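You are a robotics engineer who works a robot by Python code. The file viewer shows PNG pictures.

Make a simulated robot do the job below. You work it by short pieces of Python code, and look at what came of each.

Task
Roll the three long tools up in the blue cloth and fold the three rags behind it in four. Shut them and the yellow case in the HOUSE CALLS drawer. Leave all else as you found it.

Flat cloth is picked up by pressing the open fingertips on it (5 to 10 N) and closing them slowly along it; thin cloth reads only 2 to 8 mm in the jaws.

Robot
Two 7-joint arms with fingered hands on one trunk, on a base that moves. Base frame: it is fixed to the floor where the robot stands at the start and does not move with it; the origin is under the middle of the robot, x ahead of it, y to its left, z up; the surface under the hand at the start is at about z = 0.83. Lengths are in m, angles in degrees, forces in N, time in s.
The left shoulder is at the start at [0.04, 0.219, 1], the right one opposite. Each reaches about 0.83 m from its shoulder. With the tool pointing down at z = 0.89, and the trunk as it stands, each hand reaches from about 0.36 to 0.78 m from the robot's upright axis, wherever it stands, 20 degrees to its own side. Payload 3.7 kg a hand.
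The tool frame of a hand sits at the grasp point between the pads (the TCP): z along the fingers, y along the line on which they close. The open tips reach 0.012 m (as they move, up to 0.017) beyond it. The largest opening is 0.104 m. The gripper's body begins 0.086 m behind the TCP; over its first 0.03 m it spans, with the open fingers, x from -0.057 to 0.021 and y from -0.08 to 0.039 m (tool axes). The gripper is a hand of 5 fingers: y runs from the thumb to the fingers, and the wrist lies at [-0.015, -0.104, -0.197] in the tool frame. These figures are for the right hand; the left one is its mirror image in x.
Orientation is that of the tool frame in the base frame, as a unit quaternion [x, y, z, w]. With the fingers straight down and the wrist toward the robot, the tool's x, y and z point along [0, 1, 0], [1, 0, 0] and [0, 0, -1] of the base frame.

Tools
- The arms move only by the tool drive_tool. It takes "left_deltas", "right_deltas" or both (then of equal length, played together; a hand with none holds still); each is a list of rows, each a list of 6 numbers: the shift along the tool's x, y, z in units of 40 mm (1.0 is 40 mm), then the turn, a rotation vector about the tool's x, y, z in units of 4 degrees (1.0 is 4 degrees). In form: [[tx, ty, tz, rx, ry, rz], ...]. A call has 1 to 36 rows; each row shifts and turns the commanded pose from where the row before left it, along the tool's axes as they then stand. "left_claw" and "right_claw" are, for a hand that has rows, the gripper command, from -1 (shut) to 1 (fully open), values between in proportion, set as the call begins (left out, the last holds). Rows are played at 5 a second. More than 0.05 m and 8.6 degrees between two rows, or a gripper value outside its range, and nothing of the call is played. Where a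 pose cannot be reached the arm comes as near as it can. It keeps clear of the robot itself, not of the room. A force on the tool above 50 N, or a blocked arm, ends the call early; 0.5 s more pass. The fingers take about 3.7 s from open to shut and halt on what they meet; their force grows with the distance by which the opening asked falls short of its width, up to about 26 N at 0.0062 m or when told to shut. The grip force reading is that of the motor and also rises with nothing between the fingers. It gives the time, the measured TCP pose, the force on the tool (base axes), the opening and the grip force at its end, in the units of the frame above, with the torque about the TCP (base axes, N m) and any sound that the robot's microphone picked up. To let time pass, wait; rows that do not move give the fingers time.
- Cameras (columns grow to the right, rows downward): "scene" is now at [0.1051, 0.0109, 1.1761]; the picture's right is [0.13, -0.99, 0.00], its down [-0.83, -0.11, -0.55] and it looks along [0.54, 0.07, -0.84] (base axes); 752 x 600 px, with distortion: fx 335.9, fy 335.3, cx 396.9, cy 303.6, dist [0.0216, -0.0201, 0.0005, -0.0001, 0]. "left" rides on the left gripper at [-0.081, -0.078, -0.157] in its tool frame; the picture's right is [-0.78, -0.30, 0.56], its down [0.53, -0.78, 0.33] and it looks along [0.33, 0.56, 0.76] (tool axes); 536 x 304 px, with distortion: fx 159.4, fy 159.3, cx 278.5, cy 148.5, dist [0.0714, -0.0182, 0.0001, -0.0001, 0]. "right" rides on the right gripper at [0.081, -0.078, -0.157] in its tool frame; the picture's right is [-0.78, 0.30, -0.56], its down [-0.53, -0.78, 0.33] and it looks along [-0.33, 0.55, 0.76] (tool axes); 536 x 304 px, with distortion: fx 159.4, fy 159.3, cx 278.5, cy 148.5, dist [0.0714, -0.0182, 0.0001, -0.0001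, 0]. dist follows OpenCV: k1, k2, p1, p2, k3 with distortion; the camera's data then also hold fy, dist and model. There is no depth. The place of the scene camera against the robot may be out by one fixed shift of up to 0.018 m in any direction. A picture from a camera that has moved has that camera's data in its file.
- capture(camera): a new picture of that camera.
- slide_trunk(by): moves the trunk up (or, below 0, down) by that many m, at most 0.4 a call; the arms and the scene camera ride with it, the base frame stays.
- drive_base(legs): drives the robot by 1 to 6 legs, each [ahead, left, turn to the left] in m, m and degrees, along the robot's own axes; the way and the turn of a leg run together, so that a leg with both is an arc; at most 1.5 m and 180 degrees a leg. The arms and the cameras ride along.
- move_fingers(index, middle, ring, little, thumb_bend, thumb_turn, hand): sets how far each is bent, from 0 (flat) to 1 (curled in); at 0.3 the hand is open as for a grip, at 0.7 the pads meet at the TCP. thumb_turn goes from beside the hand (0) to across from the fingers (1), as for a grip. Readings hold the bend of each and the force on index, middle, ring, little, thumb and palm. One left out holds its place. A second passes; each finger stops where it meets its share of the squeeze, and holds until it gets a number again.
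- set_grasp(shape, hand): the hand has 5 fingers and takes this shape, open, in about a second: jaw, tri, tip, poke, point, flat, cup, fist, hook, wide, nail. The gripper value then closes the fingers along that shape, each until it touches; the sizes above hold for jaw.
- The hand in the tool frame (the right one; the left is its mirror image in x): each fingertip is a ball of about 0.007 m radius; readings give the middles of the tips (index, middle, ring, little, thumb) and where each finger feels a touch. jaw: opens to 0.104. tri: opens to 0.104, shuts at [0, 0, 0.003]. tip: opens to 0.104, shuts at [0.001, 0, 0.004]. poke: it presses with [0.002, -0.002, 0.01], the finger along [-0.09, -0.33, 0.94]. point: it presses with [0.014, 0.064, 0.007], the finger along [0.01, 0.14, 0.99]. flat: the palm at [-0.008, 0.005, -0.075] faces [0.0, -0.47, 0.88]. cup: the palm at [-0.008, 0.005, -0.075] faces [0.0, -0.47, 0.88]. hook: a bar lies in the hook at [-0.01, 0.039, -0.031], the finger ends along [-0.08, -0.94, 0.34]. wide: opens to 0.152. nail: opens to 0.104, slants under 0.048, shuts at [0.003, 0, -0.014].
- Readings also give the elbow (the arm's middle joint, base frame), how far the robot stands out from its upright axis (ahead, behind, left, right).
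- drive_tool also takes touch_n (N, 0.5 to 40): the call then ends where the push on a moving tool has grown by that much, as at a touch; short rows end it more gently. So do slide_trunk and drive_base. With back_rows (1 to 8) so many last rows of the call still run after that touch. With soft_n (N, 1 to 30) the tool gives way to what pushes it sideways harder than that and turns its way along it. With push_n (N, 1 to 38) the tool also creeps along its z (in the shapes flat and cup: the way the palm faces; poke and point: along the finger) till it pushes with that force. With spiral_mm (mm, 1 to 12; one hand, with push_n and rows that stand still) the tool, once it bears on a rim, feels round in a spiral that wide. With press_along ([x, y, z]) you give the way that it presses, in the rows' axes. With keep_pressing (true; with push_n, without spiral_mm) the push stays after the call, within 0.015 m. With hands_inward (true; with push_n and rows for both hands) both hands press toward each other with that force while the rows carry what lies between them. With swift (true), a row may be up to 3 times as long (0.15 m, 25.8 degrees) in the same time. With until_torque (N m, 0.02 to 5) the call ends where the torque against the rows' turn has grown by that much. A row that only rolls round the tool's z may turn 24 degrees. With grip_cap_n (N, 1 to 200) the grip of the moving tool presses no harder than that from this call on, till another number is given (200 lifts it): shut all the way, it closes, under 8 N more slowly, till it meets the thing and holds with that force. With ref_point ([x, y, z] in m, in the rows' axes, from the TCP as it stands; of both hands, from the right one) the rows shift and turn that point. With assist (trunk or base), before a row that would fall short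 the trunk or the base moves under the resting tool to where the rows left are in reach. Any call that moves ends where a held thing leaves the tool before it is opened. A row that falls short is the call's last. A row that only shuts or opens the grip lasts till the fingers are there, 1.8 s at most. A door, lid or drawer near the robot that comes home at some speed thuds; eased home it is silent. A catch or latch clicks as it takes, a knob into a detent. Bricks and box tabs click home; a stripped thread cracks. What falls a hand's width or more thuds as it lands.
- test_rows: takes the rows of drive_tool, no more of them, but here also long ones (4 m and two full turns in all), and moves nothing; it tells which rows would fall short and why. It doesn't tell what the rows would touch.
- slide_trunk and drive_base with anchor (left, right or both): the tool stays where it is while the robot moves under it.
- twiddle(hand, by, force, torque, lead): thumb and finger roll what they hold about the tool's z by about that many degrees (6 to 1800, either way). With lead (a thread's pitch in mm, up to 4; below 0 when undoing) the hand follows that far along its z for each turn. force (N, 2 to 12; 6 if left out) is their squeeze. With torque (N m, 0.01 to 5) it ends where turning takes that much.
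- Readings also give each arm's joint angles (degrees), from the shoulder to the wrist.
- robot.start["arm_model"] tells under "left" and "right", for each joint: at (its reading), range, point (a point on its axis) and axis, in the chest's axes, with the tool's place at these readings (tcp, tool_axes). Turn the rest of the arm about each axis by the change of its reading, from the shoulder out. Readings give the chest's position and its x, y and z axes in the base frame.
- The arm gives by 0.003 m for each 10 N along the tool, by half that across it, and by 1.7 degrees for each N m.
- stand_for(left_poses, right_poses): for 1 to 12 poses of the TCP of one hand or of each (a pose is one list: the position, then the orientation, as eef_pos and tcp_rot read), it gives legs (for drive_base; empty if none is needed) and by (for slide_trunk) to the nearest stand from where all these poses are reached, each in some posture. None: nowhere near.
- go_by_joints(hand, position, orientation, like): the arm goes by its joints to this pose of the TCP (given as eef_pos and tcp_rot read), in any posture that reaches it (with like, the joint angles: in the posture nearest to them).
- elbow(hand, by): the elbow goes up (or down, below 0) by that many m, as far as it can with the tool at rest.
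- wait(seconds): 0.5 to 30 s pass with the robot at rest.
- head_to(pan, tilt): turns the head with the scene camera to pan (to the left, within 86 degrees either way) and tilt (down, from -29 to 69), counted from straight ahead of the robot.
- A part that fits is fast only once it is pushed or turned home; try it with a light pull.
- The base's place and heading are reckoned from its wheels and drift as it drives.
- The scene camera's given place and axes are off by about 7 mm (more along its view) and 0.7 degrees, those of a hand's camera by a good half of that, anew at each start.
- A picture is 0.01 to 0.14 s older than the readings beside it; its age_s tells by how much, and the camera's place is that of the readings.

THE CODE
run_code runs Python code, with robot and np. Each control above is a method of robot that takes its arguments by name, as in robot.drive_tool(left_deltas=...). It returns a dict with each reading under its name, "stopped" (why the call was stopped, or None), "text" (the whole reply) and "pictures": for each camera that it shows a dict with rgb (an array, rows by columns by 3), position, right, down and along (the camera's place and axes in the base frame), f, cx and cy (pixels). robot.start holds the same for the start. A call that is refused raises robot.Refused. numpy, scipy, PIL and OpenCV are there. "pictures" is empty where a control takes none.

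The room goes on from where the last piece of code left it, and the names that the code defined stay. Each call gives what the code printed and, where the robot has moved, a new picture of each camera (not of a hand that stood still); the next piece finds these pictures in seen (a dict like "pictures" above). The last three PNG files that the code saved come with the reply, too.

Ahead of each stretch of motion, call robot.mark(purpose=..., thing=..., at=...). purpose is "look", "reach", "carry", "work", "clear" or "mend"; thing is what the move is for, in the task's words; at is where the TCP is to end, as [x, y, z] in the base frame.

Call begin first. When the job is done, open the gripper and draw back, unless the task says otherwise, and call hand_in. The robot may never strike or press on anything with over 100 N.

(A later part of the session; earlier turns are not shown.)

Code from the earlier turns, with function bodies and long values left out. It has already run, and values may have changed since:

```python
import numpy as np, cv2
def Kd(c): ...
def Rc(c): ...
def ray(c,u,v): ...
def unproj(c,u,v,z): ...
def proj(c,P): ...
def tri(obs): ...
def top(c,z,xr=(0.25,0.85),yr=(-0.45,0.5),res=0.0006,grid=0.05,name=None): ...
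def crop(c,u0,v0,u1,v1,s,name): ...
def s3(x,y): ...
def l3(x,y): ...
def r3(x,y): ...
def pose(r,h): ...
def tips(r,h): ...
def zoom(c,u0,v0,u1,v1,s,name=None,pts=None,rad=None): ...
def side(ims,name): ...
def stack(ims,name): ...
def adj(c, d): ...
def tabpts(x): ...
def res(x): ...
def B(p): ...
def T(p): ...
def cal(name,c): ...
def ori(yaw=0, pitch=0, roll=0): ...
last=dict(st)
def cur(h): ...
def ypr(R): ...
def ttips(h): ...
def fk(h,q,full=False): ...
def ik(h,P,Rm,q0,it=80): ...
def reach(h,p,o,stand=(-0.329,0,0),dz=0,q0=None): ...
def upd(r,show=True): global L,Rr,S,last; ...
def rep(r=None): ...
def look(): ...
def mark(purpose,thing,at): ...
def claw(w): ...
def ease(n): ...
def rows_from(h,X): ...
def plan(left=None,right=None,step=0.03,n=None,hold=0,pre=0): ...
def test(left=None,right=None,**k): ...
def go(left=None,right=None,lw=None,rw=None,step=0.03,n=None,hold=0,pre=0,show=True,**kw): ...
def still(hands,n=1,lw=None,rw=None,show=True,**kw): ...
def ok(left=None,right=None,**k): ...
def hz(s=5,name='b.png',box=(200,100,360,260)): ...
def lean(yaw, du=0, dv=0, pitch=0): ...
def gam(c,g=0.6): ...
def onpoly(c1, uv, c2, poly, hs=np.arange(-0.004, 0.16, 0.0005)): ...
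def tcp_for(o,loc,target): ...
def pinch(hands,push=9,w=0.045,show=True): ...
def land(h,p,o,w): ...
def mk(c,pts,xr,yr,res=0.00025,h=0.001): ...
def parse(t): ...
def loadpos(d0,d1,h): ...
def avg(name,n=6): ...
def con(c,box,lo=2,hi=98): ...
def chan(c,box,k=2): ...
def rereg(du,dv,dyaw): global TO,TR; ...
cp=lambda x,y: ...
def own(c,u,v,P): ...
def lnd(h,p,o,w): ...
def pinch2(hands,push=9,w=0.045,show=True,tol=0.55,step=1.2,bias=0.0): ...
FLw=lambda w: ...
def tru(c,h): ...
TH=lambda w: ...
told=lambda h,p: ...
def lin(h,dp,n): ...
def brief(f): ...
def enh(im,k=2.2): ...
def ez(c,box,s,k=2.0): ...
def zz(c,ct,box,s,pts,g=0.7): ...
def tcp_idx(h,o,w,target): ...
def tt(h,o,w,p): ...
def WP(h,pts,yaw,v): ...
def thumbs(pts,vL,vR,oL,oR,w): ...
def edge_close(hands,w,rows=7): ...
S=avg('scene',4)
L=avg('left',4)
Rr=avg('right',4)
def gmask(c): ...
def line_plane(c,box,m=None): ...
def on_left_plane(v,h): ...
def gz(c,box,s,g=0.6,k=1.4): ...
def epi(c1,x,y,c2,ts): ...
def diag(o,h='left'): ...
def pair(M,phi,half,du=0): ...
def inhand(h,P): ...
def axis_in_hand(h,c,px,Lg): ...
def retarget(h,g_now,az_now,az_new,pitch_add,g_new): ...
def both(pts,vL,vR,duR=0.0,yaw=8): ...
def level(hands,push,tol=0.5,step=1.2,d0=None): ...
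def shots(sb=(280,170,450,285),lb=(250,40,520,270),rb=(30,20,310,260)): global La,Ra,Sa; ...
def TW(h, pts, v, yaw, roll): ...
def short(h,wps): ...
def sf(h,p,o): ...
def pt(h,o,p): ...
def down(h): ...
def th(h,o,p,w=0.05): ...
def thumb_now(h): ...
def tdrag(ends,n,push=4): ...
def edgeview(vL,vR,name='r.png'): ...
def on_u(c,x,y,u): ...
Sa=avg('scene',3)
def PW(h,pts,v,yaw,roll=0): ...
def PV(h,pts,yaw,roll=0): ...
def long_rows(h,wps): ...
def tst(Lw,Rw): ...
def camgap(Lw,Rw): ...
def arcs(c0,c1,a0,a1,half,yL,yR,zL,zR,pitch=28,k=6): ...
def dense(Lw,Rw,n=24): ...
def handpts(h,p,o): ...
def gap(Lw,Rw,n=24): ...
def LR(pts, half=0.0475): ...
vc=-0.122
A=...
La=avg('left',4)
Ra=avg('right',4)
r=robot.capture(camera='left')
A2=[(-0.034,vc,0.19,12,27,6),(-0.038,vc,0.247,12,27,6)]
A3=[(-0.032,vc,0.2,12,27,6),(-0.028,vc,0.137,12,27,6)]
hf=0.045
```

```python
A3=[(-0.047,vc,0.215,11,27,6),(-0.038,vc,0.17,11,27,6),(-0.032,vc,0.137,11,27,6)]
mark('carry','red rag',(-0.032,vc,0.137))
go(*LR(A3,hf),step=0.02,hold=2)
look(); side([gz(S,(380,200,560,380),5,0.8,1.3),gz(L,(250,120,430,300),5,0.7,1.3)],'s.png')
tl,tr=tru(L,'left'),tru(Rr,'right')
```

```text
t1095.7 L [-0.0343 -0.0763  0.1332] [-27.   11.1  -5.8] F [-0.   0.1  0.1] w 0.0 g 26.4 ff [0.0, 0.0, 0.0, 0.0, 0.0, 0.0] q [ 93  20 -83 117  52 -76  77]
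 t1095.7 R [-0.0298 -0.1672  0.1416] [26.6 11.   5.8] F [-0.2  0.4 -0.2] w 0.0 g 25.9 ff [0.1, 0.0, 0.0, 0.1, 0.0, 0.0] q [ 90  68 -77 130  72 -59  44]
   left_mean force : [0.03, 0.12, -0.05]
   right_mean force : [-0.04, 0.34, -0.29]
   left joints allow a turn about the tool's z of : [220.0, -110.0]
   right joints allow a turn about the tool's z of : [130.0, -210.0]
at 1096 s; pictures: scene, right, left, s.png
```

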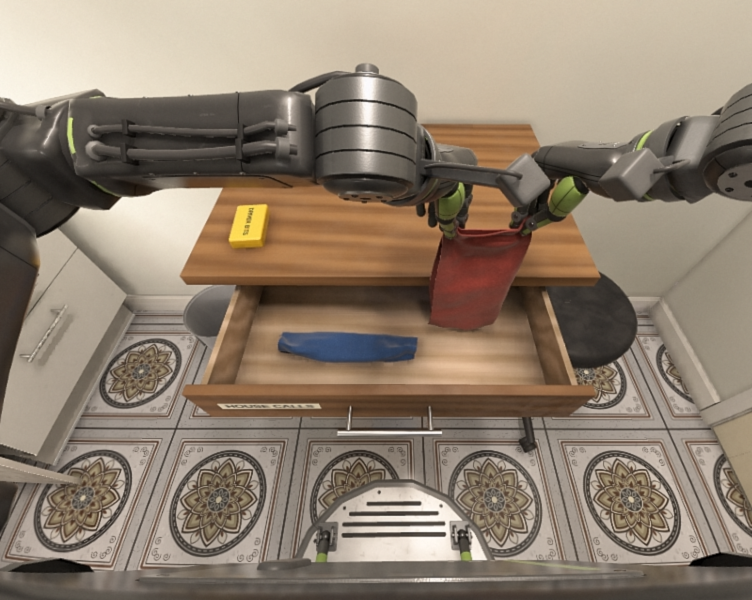

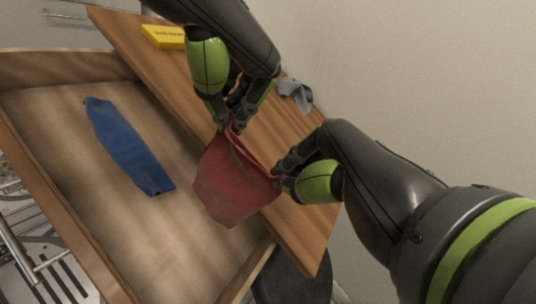

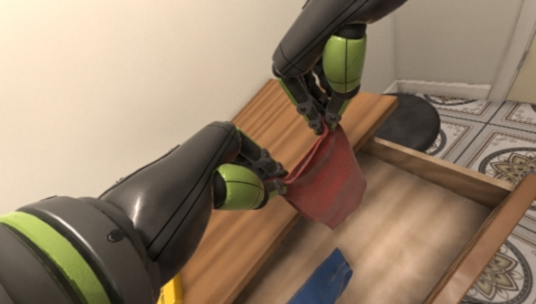

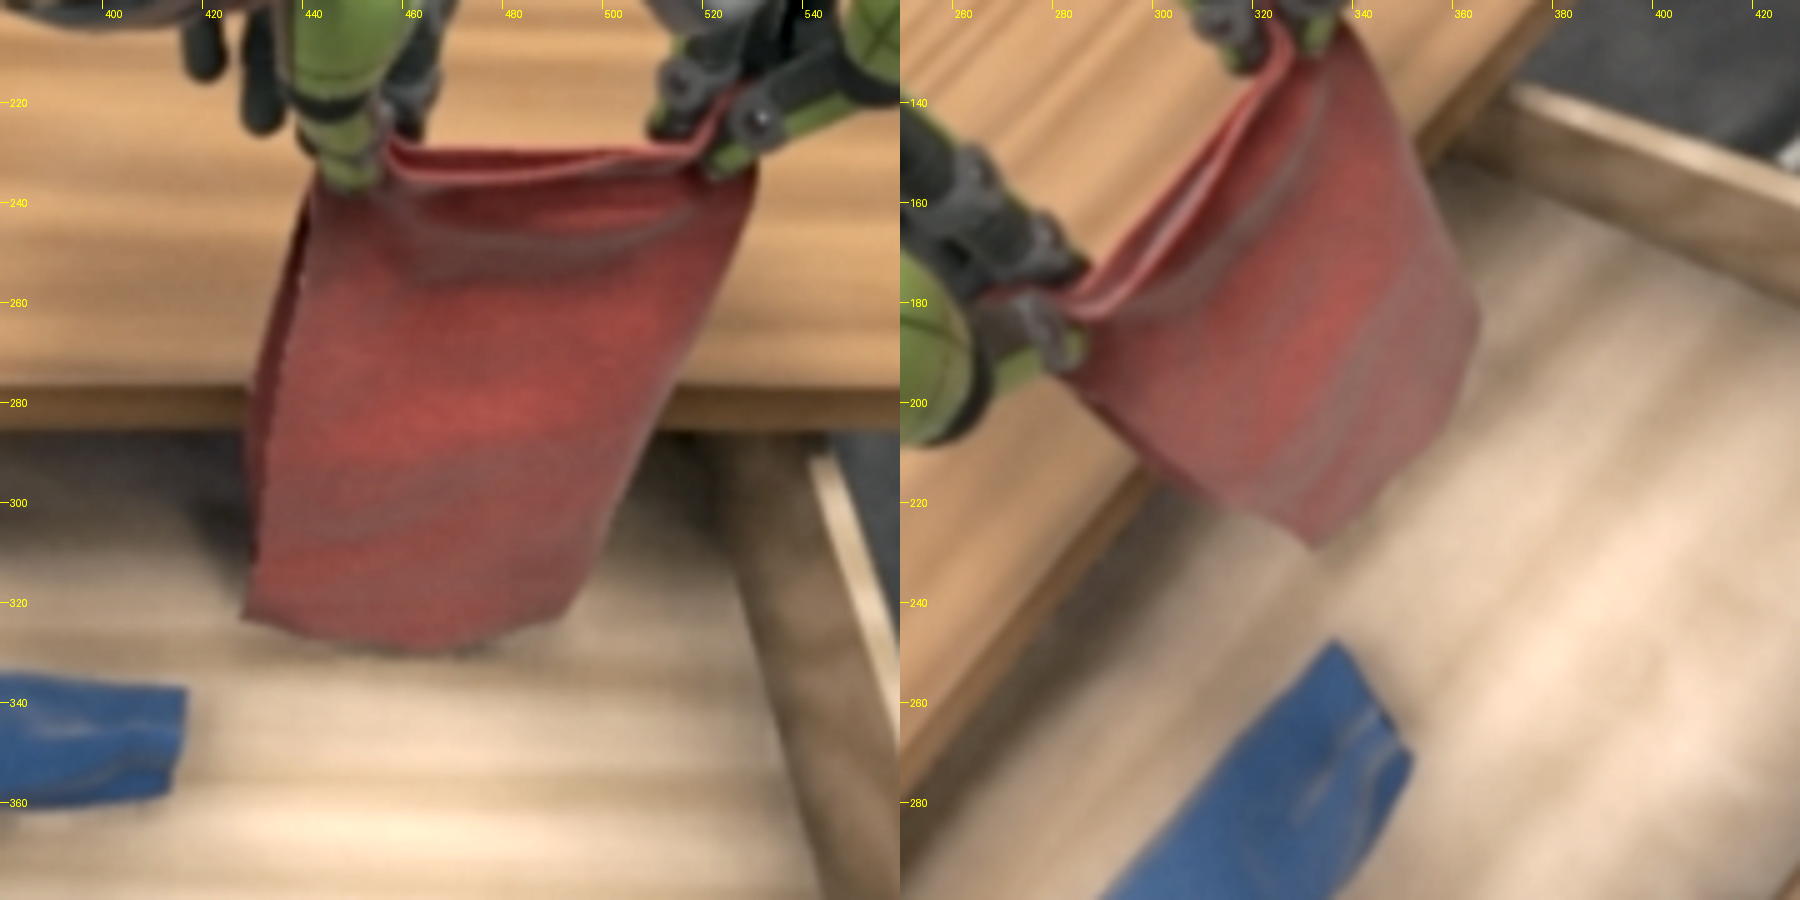

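```python
Bp=[(-0.046,vc,0.124,10,27,6),(-0.097,vc,0.072,2,30,9),(-0.146,vc,0.02,-6,33,10)]
print(tst(*LR(Bp,hf)),gap(*LR(Bp,hf)).min())
mark('work','red rag',(-0.05,vc,-0.092))
go(*LR(Bp,hf),step=0.02,hold=1)
def dshots():
    global Sa,La,Ra,tl,tr
    Sa=avg('scene',3);La=avg('left',3);Ra=avg('right',3);tl,tr=tru(La,'left'),tru(Ra,'right')
    side([gz(La,(230,100,410,280),5,0.7,1.3),gz(Ra,(150,100,330,280),5,0.6,1.3)],'r.png')
    side([top(gam(c,0.75),-0.108,(-0.19,0.03),(-0.24,0.0),res=0.0004,grid=0.05) for c in (Sa,tl,tr)],'s.png')
dshots()
```

```text
ok 0.015
 t1099.3 L [-0.1477 -0.0775  0.0162] [-32.8  -6.  -10.1] F [-0.3 -0.6  0.5] w 0.0 g 26.4 ff [0.0, 0.0, 0.0, 0.0, 0.0, 0.0] q [ 82  18 -91 125  53 -75  80]
 t1099.3 R [-0.1443 -0.1667  0.0258] [33.2 -5.9 10. ] F [ 0.3  0.7 -0.5] w 0.0 g 26.0 ff [0.0, 0.0, 0.0, 0.0, 0.0, 0.0] q [ 80  73 -86 140  72 -58  40]
   left joints allow a turn about the tool's z of : [230.0, -120.0]
   right joints allow a turn about the tool's z of : [20.0, -220.0]
at 1099 s; pictures: scene, right, left, r.png, s.png
```

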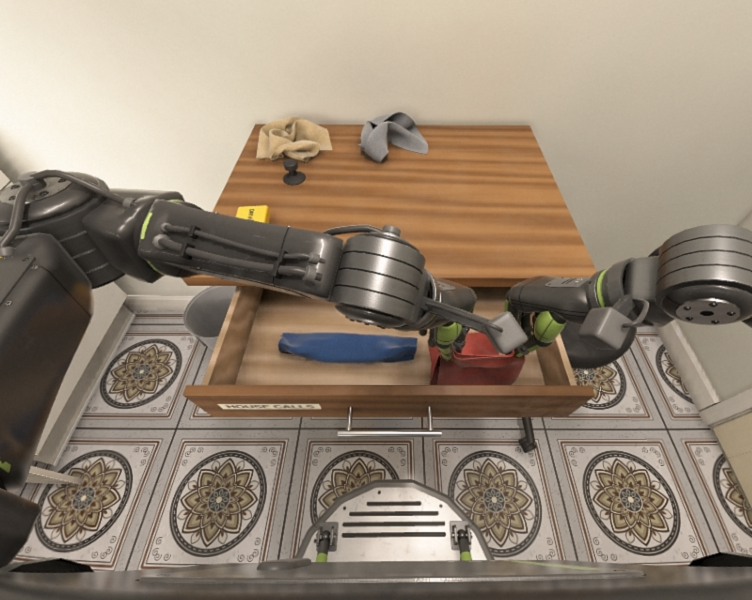

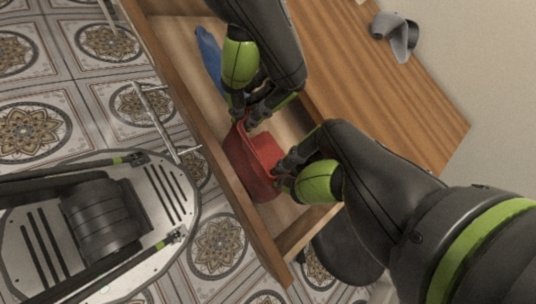

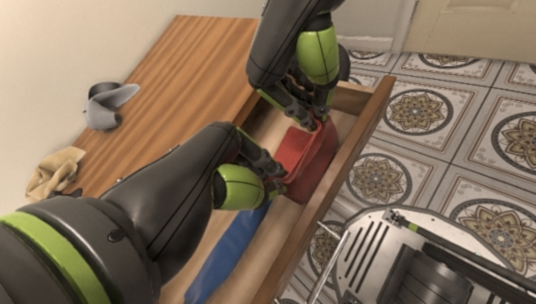

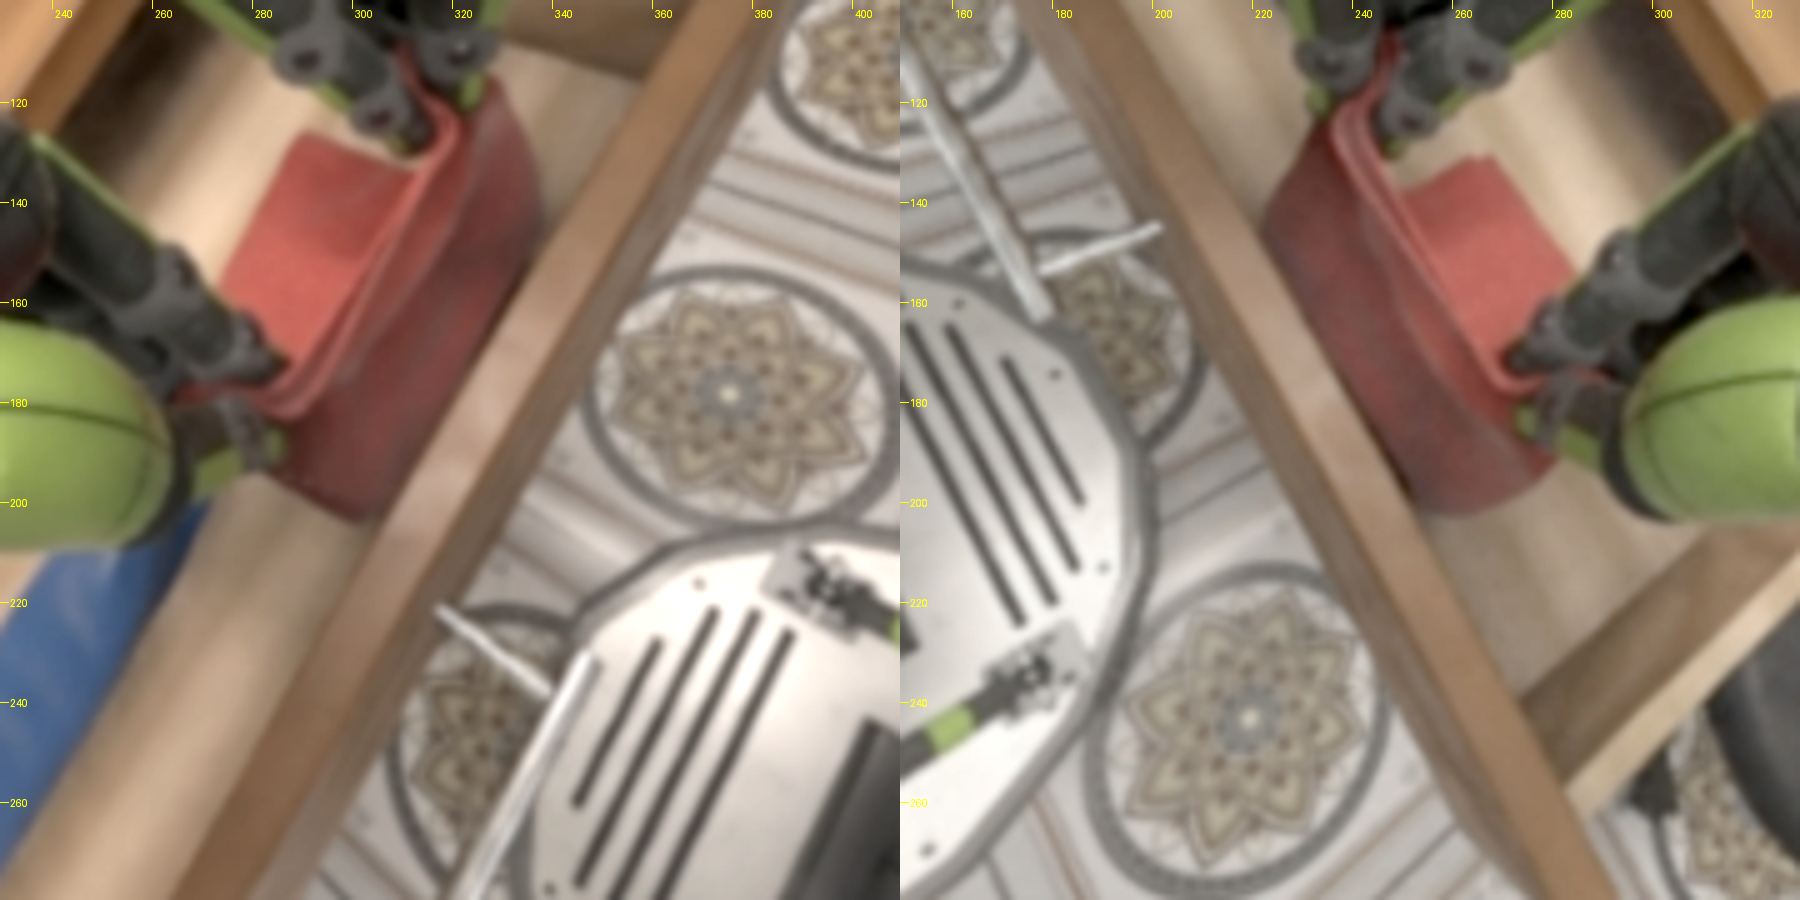

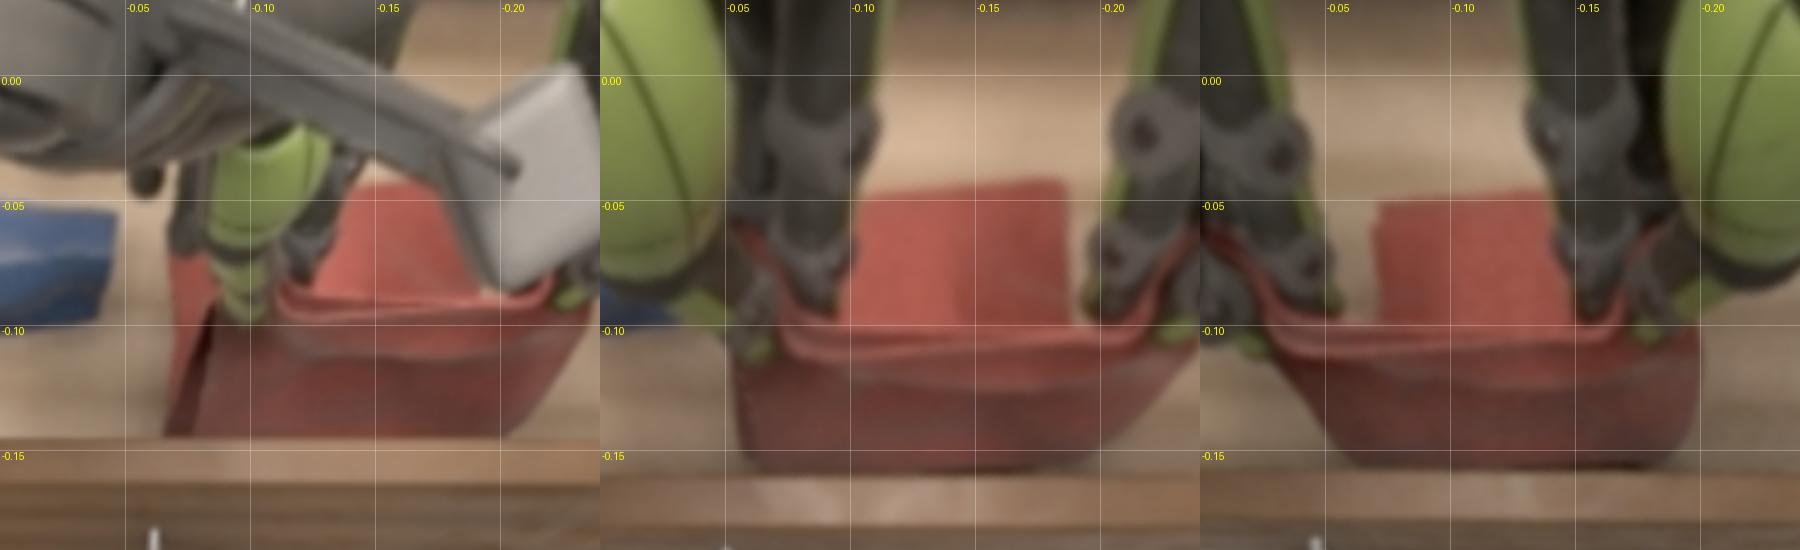

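```python
Cp=[(-0.125,-0.124,-0.003,-3,32,9.5),(-0.09,-0.126,-0.033,3,30,8),(-0.069,-0.127,-0.064,8,28,6.5),(-0.064,-0.127,-0.088,11,27,5.5)]
Lw,Rw=LR(Cp,hf)
for i,k in enumerate((0.3,0.6,1,1)):
    Lw[i]=(Lw[i][0]+[-0.003*k,0,0],Lw[i][1]);Rw[i]=(Rw[i][0]+[0.002*k,0,0],Rw[i][1])
print(tst(Lw,Rw),gap(Lw,Rw).min())
go(Lw,Rw,step=0.02,touch_n=6)
dshots()
```

```text
ok 0.015
 t1105.5 L [-0.0695 -0.082  -0.0907] [-27.3  10.6  -5.4] F [-0.3  0.2  0.3] w 0.0 g 25.7 ff [0.0, 0.1, 0.0, 0.1, 0.1, 0.0] q [  66   18 -102  113   14  -68   88]
 t1105.5 R [-0.0597 -0.173  -0.084 ] [26.9 10.9  5.6] F [-0.   0.2  0. ] w 0.0 g 25.9 ff [0.0, 0.0, 0.1, 0.0, 0.0, 0.0] q [ 54  67 -87 126  22 -37  61]
   left joints allow a turn about the tool's z of : [180.0, -110.0]
   right joints allow a turn about the tool's z of : [120.0, -20.0]
at 1105 s; pictures: scene, right, left, r.png, s.png
```

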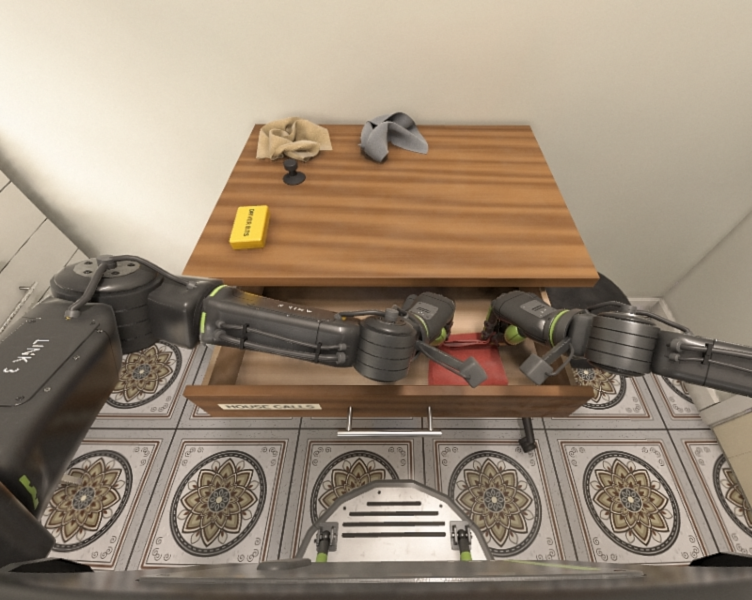

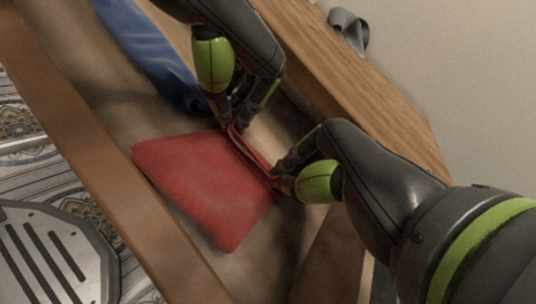

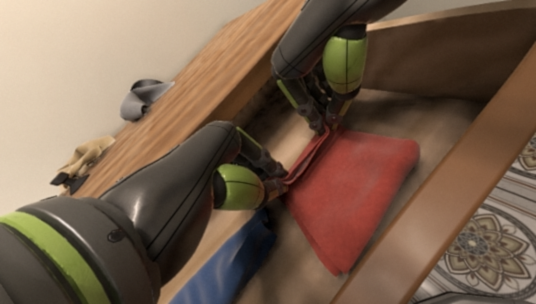

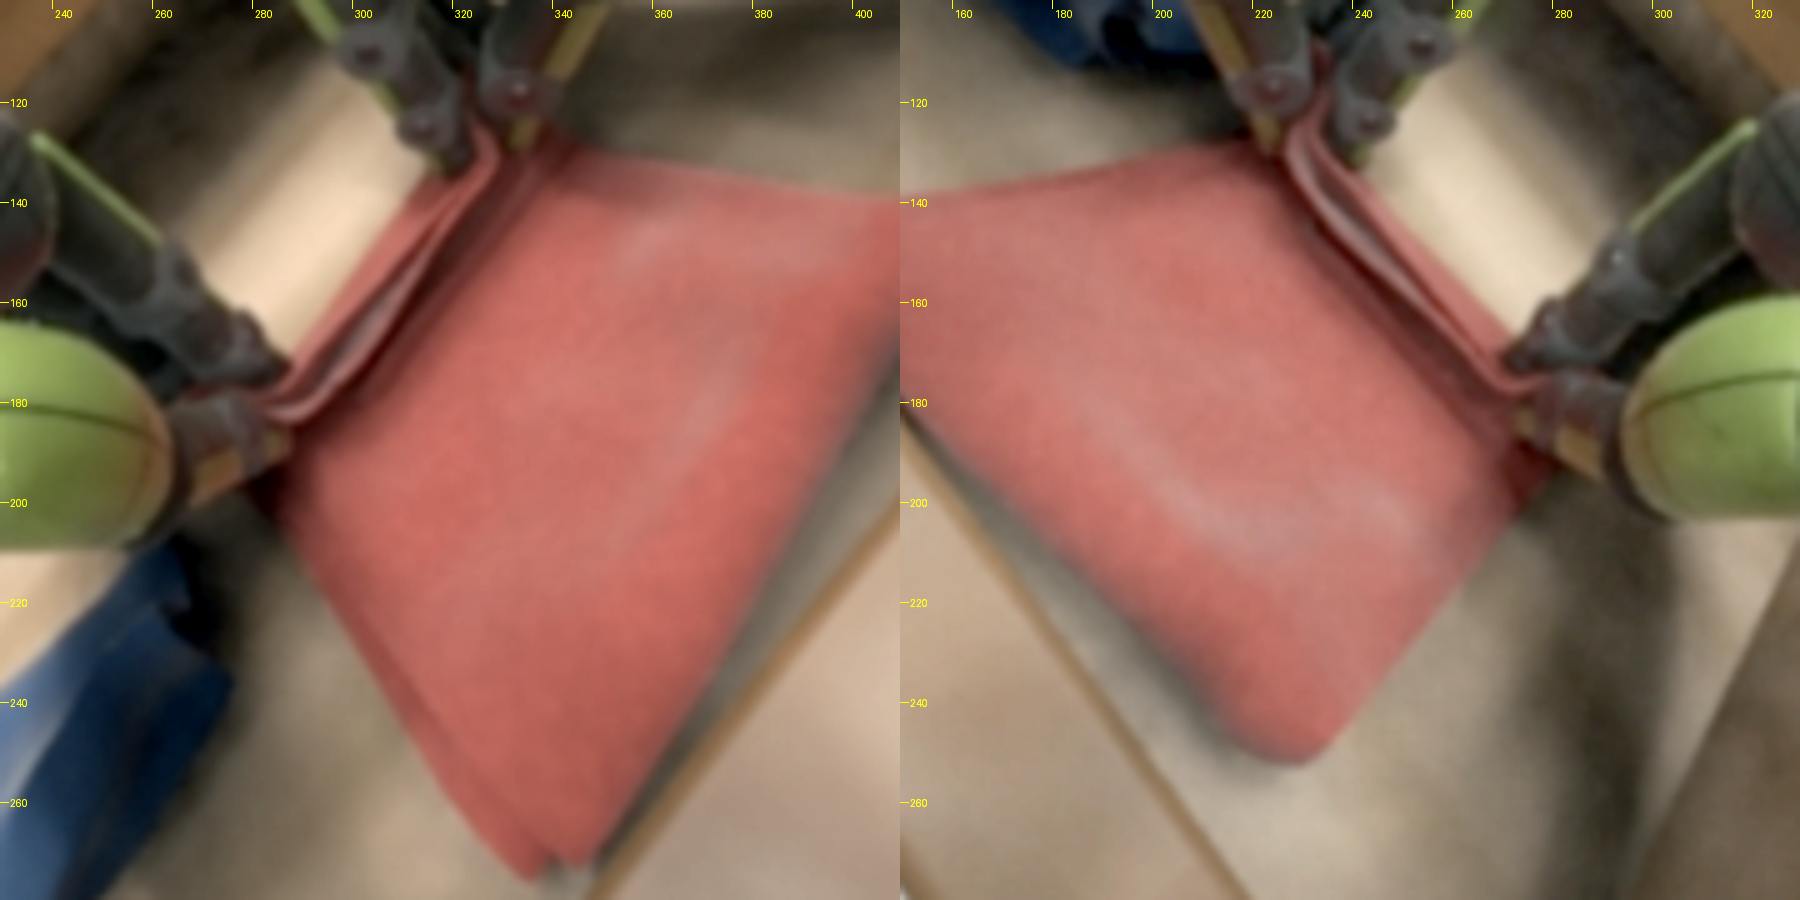

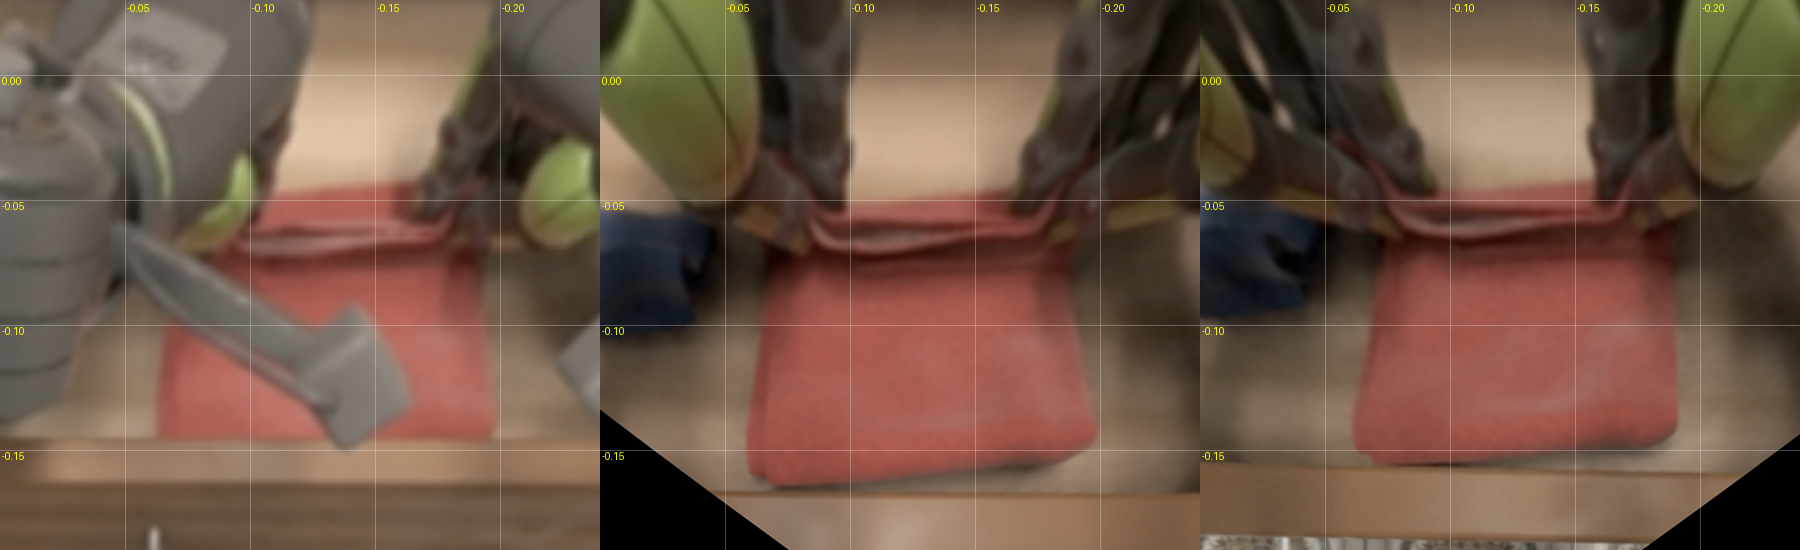

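```python
import inspect
print(cur('left'),cur('right'))
dshots()
```

```text
(array([-0.0695, -0.082 , -0.0907]), Rotation.from_matrix(array([[ 0.4572,  0.8811,  0.1211],
                            [ 0.8843, -0.4358, -0.1677],
                            [-0.095 ,  0.1838, -0.9784]]))) (array([-0.0597, -0.173 , -0.084 ]), Rotation.from_matrix(array([[-0.4506,  0.8839,  0.1249],
                            [ 0.8874,  0.4283,  0.1707],
                            [ 0.0974,  0.1878, -0.9774]])))
at 1105 s; pictures: r.png, s.png
```

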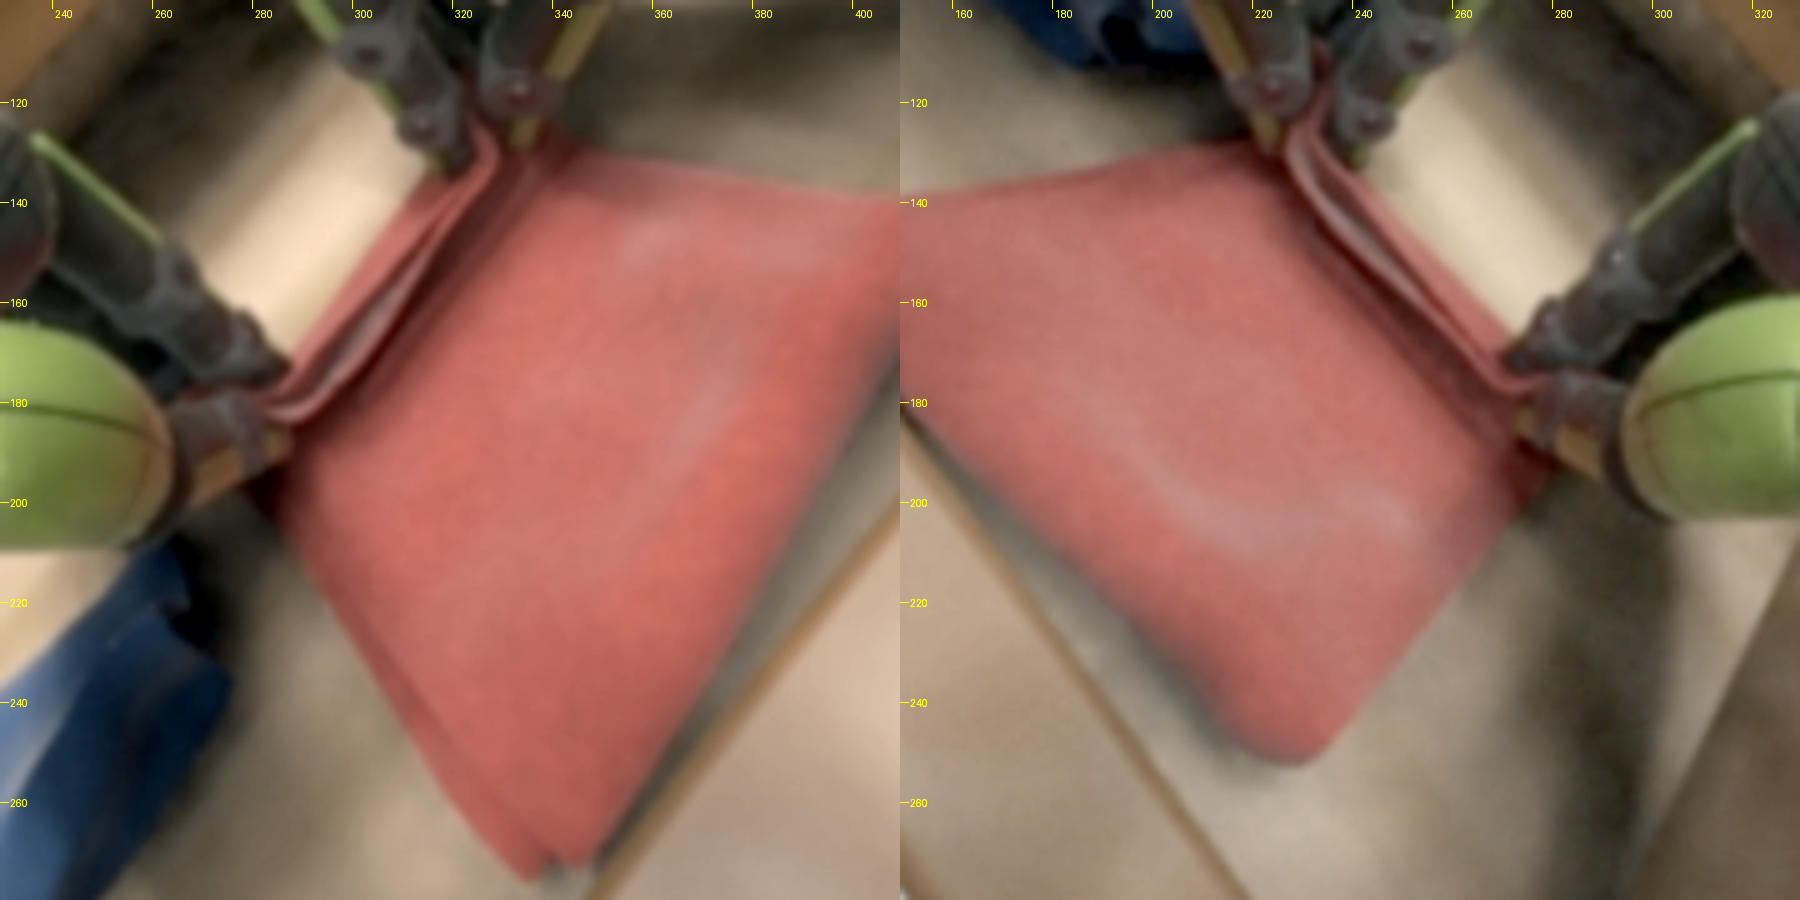

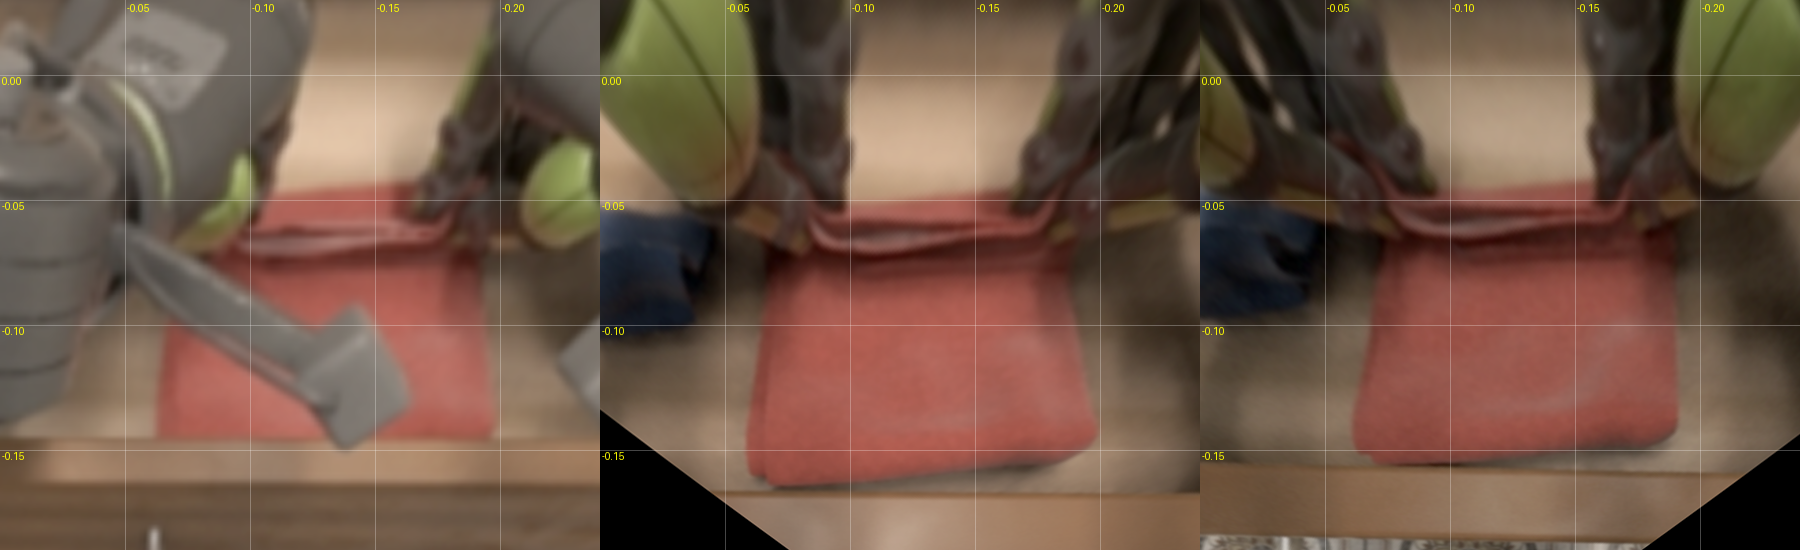

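```python
print(claw(0.028))
pL,_=cur('left'); pR,_=cur('right')
mark('clear','red rag',(-0.07,-0.082,0.08))
r=still(['left','right'],n=5,lw=0.028,rw=0.028)
Lw=[(pL+np.array([0.001,0,0.03]),(-27,12,-5.4)),(pL+np.array([0.0,0.005,0.09]),(-24,14,-4)),(pL+np.array([0.03,0.05,0.17]),(-15,20,-2))]
Rw=[(pR+np.array([-0.002,0,0.03]),(27,12,5.6)),(pR+np.array([-0.005,-0.005,0.09]),(24,14,4)),(pR+np.array([0.025,-0.02,0.17]),(15,20,2))]
print(gap(Lw,Rw)); print(tst(Lw,Rw))
r=go(Lw,Rw,step=0.022)
dshots()
```

```text
-0.46153846153846145
 t1107.2 L [-0.0695 -0.0816 -0.0907] [-27.3  10.6  -5.4] F [-0.4  1.1  0.4] w 0.0297 g 0.0 ff [0.1, 0.1, 0.0, 0.1, 0.1, 0.0] q [  66   18 -102  113   14  -68   88]
 t1107.2 R [-0.0601 -0.1729 -0.084 ] [26.9 10.9  5.5] F [ 0.1 -0.6 -0.2] w 0.0305 g 0.1 ff [0.0, 0.0, 0.0, 0.0, 0.0, 0.1] q [ 54  67 -87 126  22 -38  61]
   left_mean force : [-0.21, 0.84, 0.4]
   right_mean force : [-0.02, -0.37, -0.17]
   left joints allow a turn about the tool's z of : [180.0, -110.0]
   right joints allow a turn about the tool's z of : [120.0, -20.0]
[0.025 0.025 0.026 0.026 0.026 0.026 0.025 0.024 0.023 0.021 0.02  0.019 0.019 0.019 0.02  0.021 0.022 0.024 0.026 0.029 0.031 0.033 0.034 0.035]
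ok
 t1110.0 L [-0.04   -0.0313  0.0792] [-14.6  20.1  -2. ] F [-0.3  1.1 -0.3] w 0.0297 g 0.0 ff [0.0, 0.0, 0.0, 0.1, 0.0, 0.0] q [ 82  22 -89 129  26 -92  90]
 t1110.0 R [-0.0344 -0.1927  0.0864] [14.9 20.2  2.2] F [-0.2 -0.3 -0.3] w 0.0305 g 0.0 ff [0.0, 0.0, 0.0, 0.0, 0.0, 0.1] q [ 72  73 -76 141  35 -59  67]
   left joints allow a turn about the tool's z of : [70.0, -80.0]
   right joints allow a turn about the tool's z of : [100.0, -230.0]
at 1110 s; pictures: scene, right, left, r.png, s.png
```

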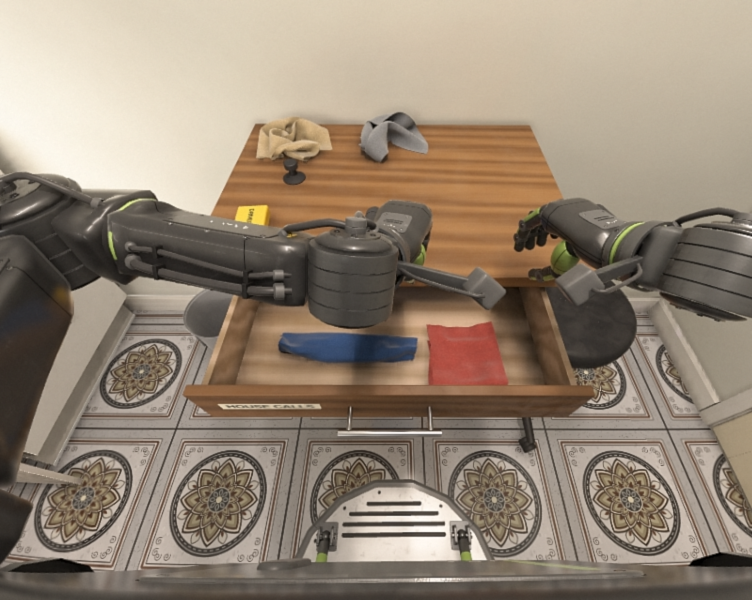

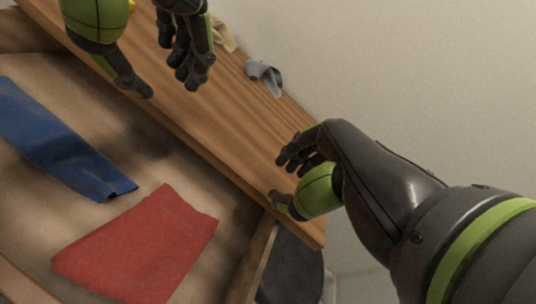

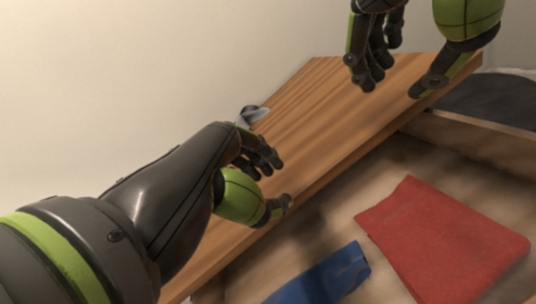

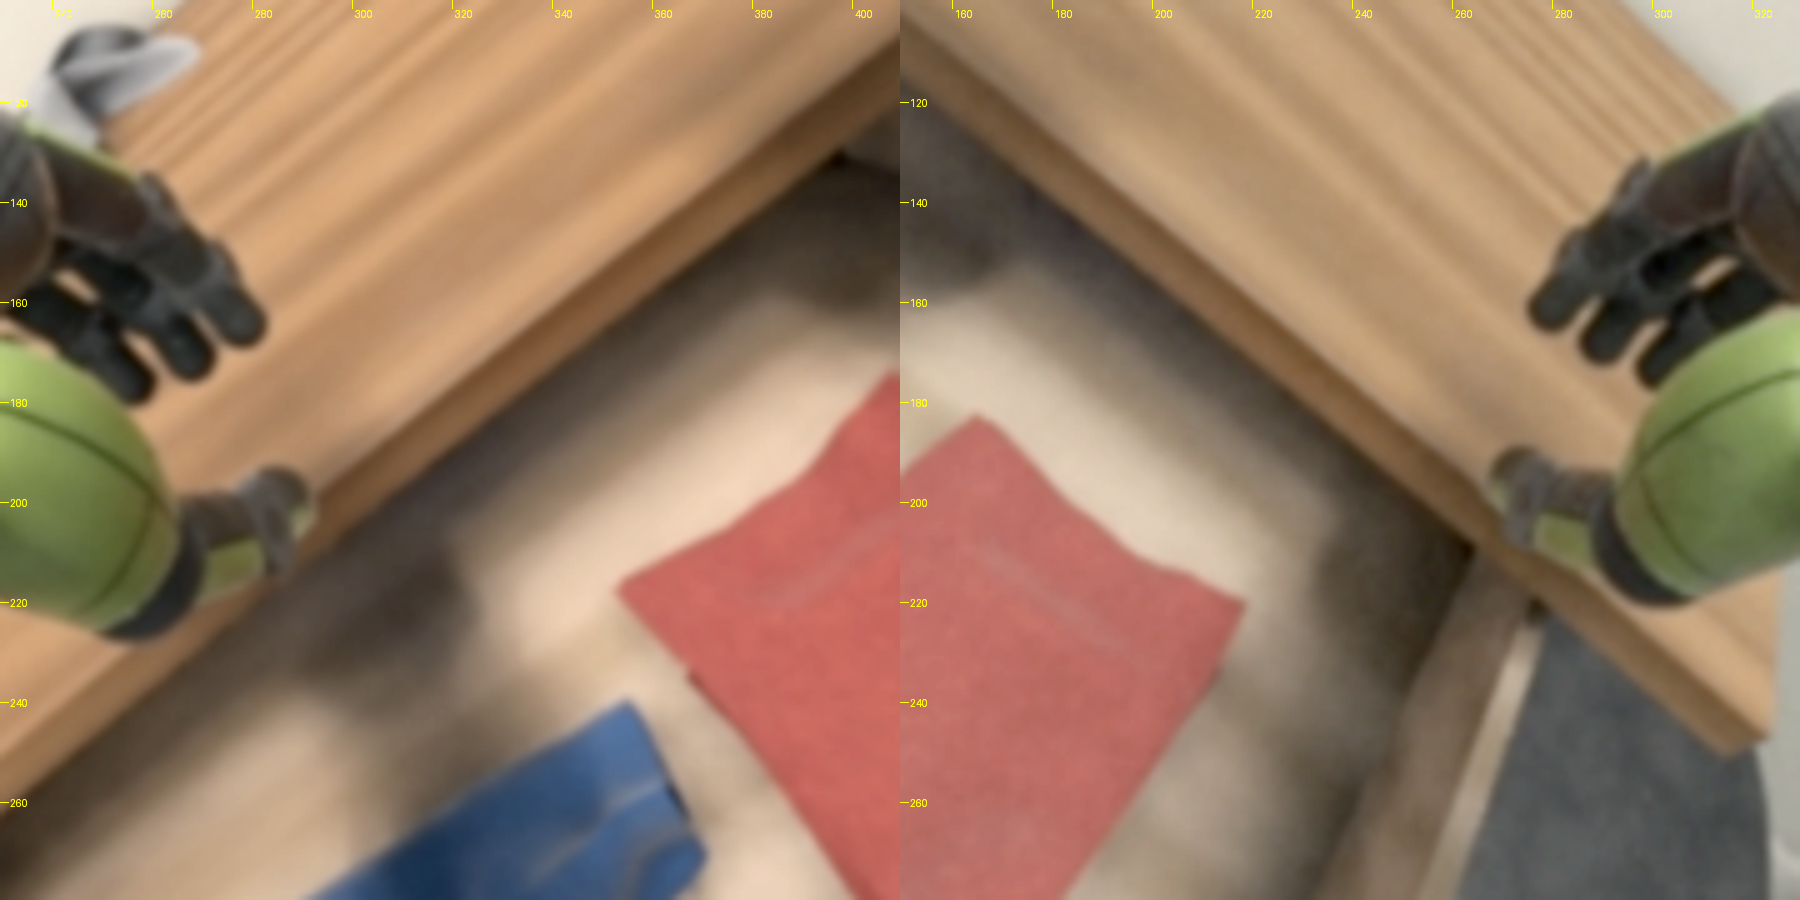

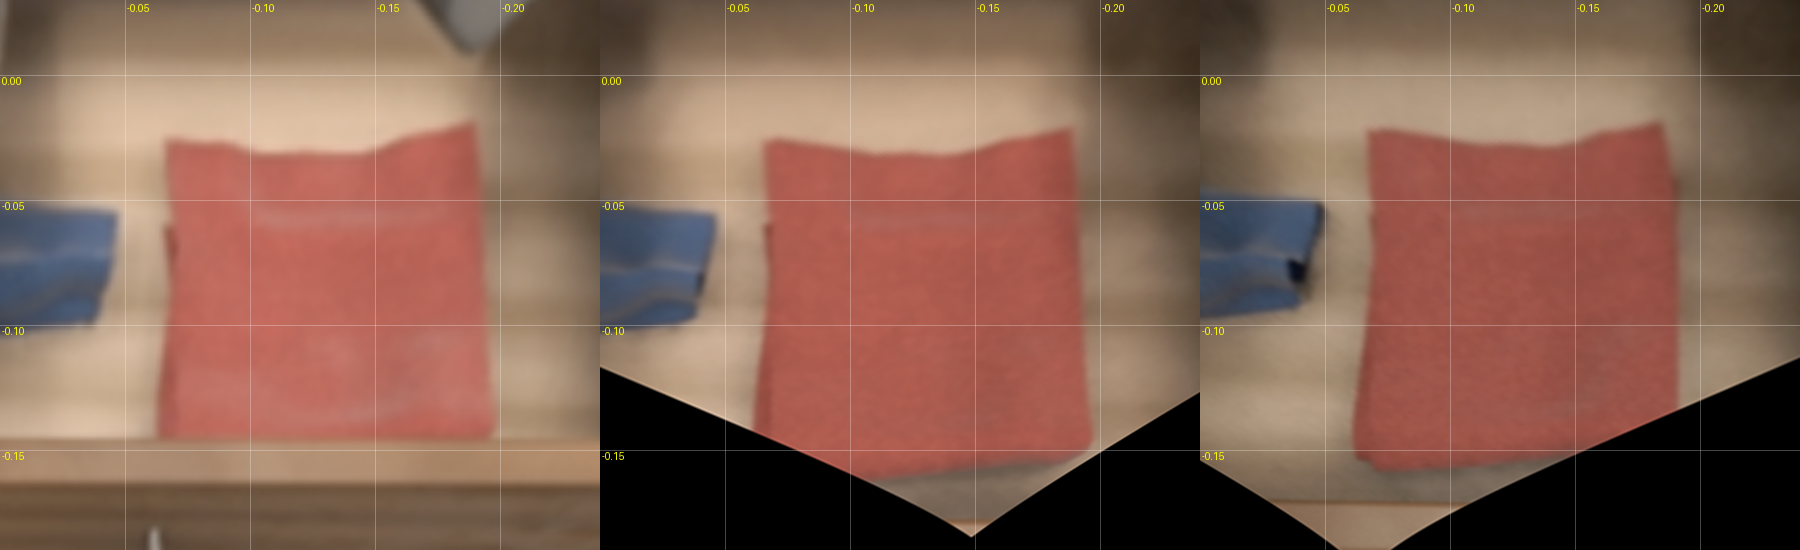

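```python
Sa=avg('scene',8)
print(Sa.keys())
a=gz(Sa,(345,100,440,172),10,g=0.8,k=1.5)
b=top(Sa,0.0,(0.28,0.55),(-0.14,0.12),res=0.00036,grid=0.05)
side([a,b],'s.png')
c=gz(Sa,(245,105,340,190),10,g=1.0,k=1.5)
d=top(Sa,0.0,(0.22,0.53),(0.10,0.38),res=0.00036,grid=0.05)
side([c,d],'r.png')
```

```text
dict_keys(['position', 'right', 'down', 'along', 'f', 'cx', 'cy', 'fy', 'dist', 'model', 'age_s', 'rgb'])
at 1110 s; pictures: s.png, r.png
```

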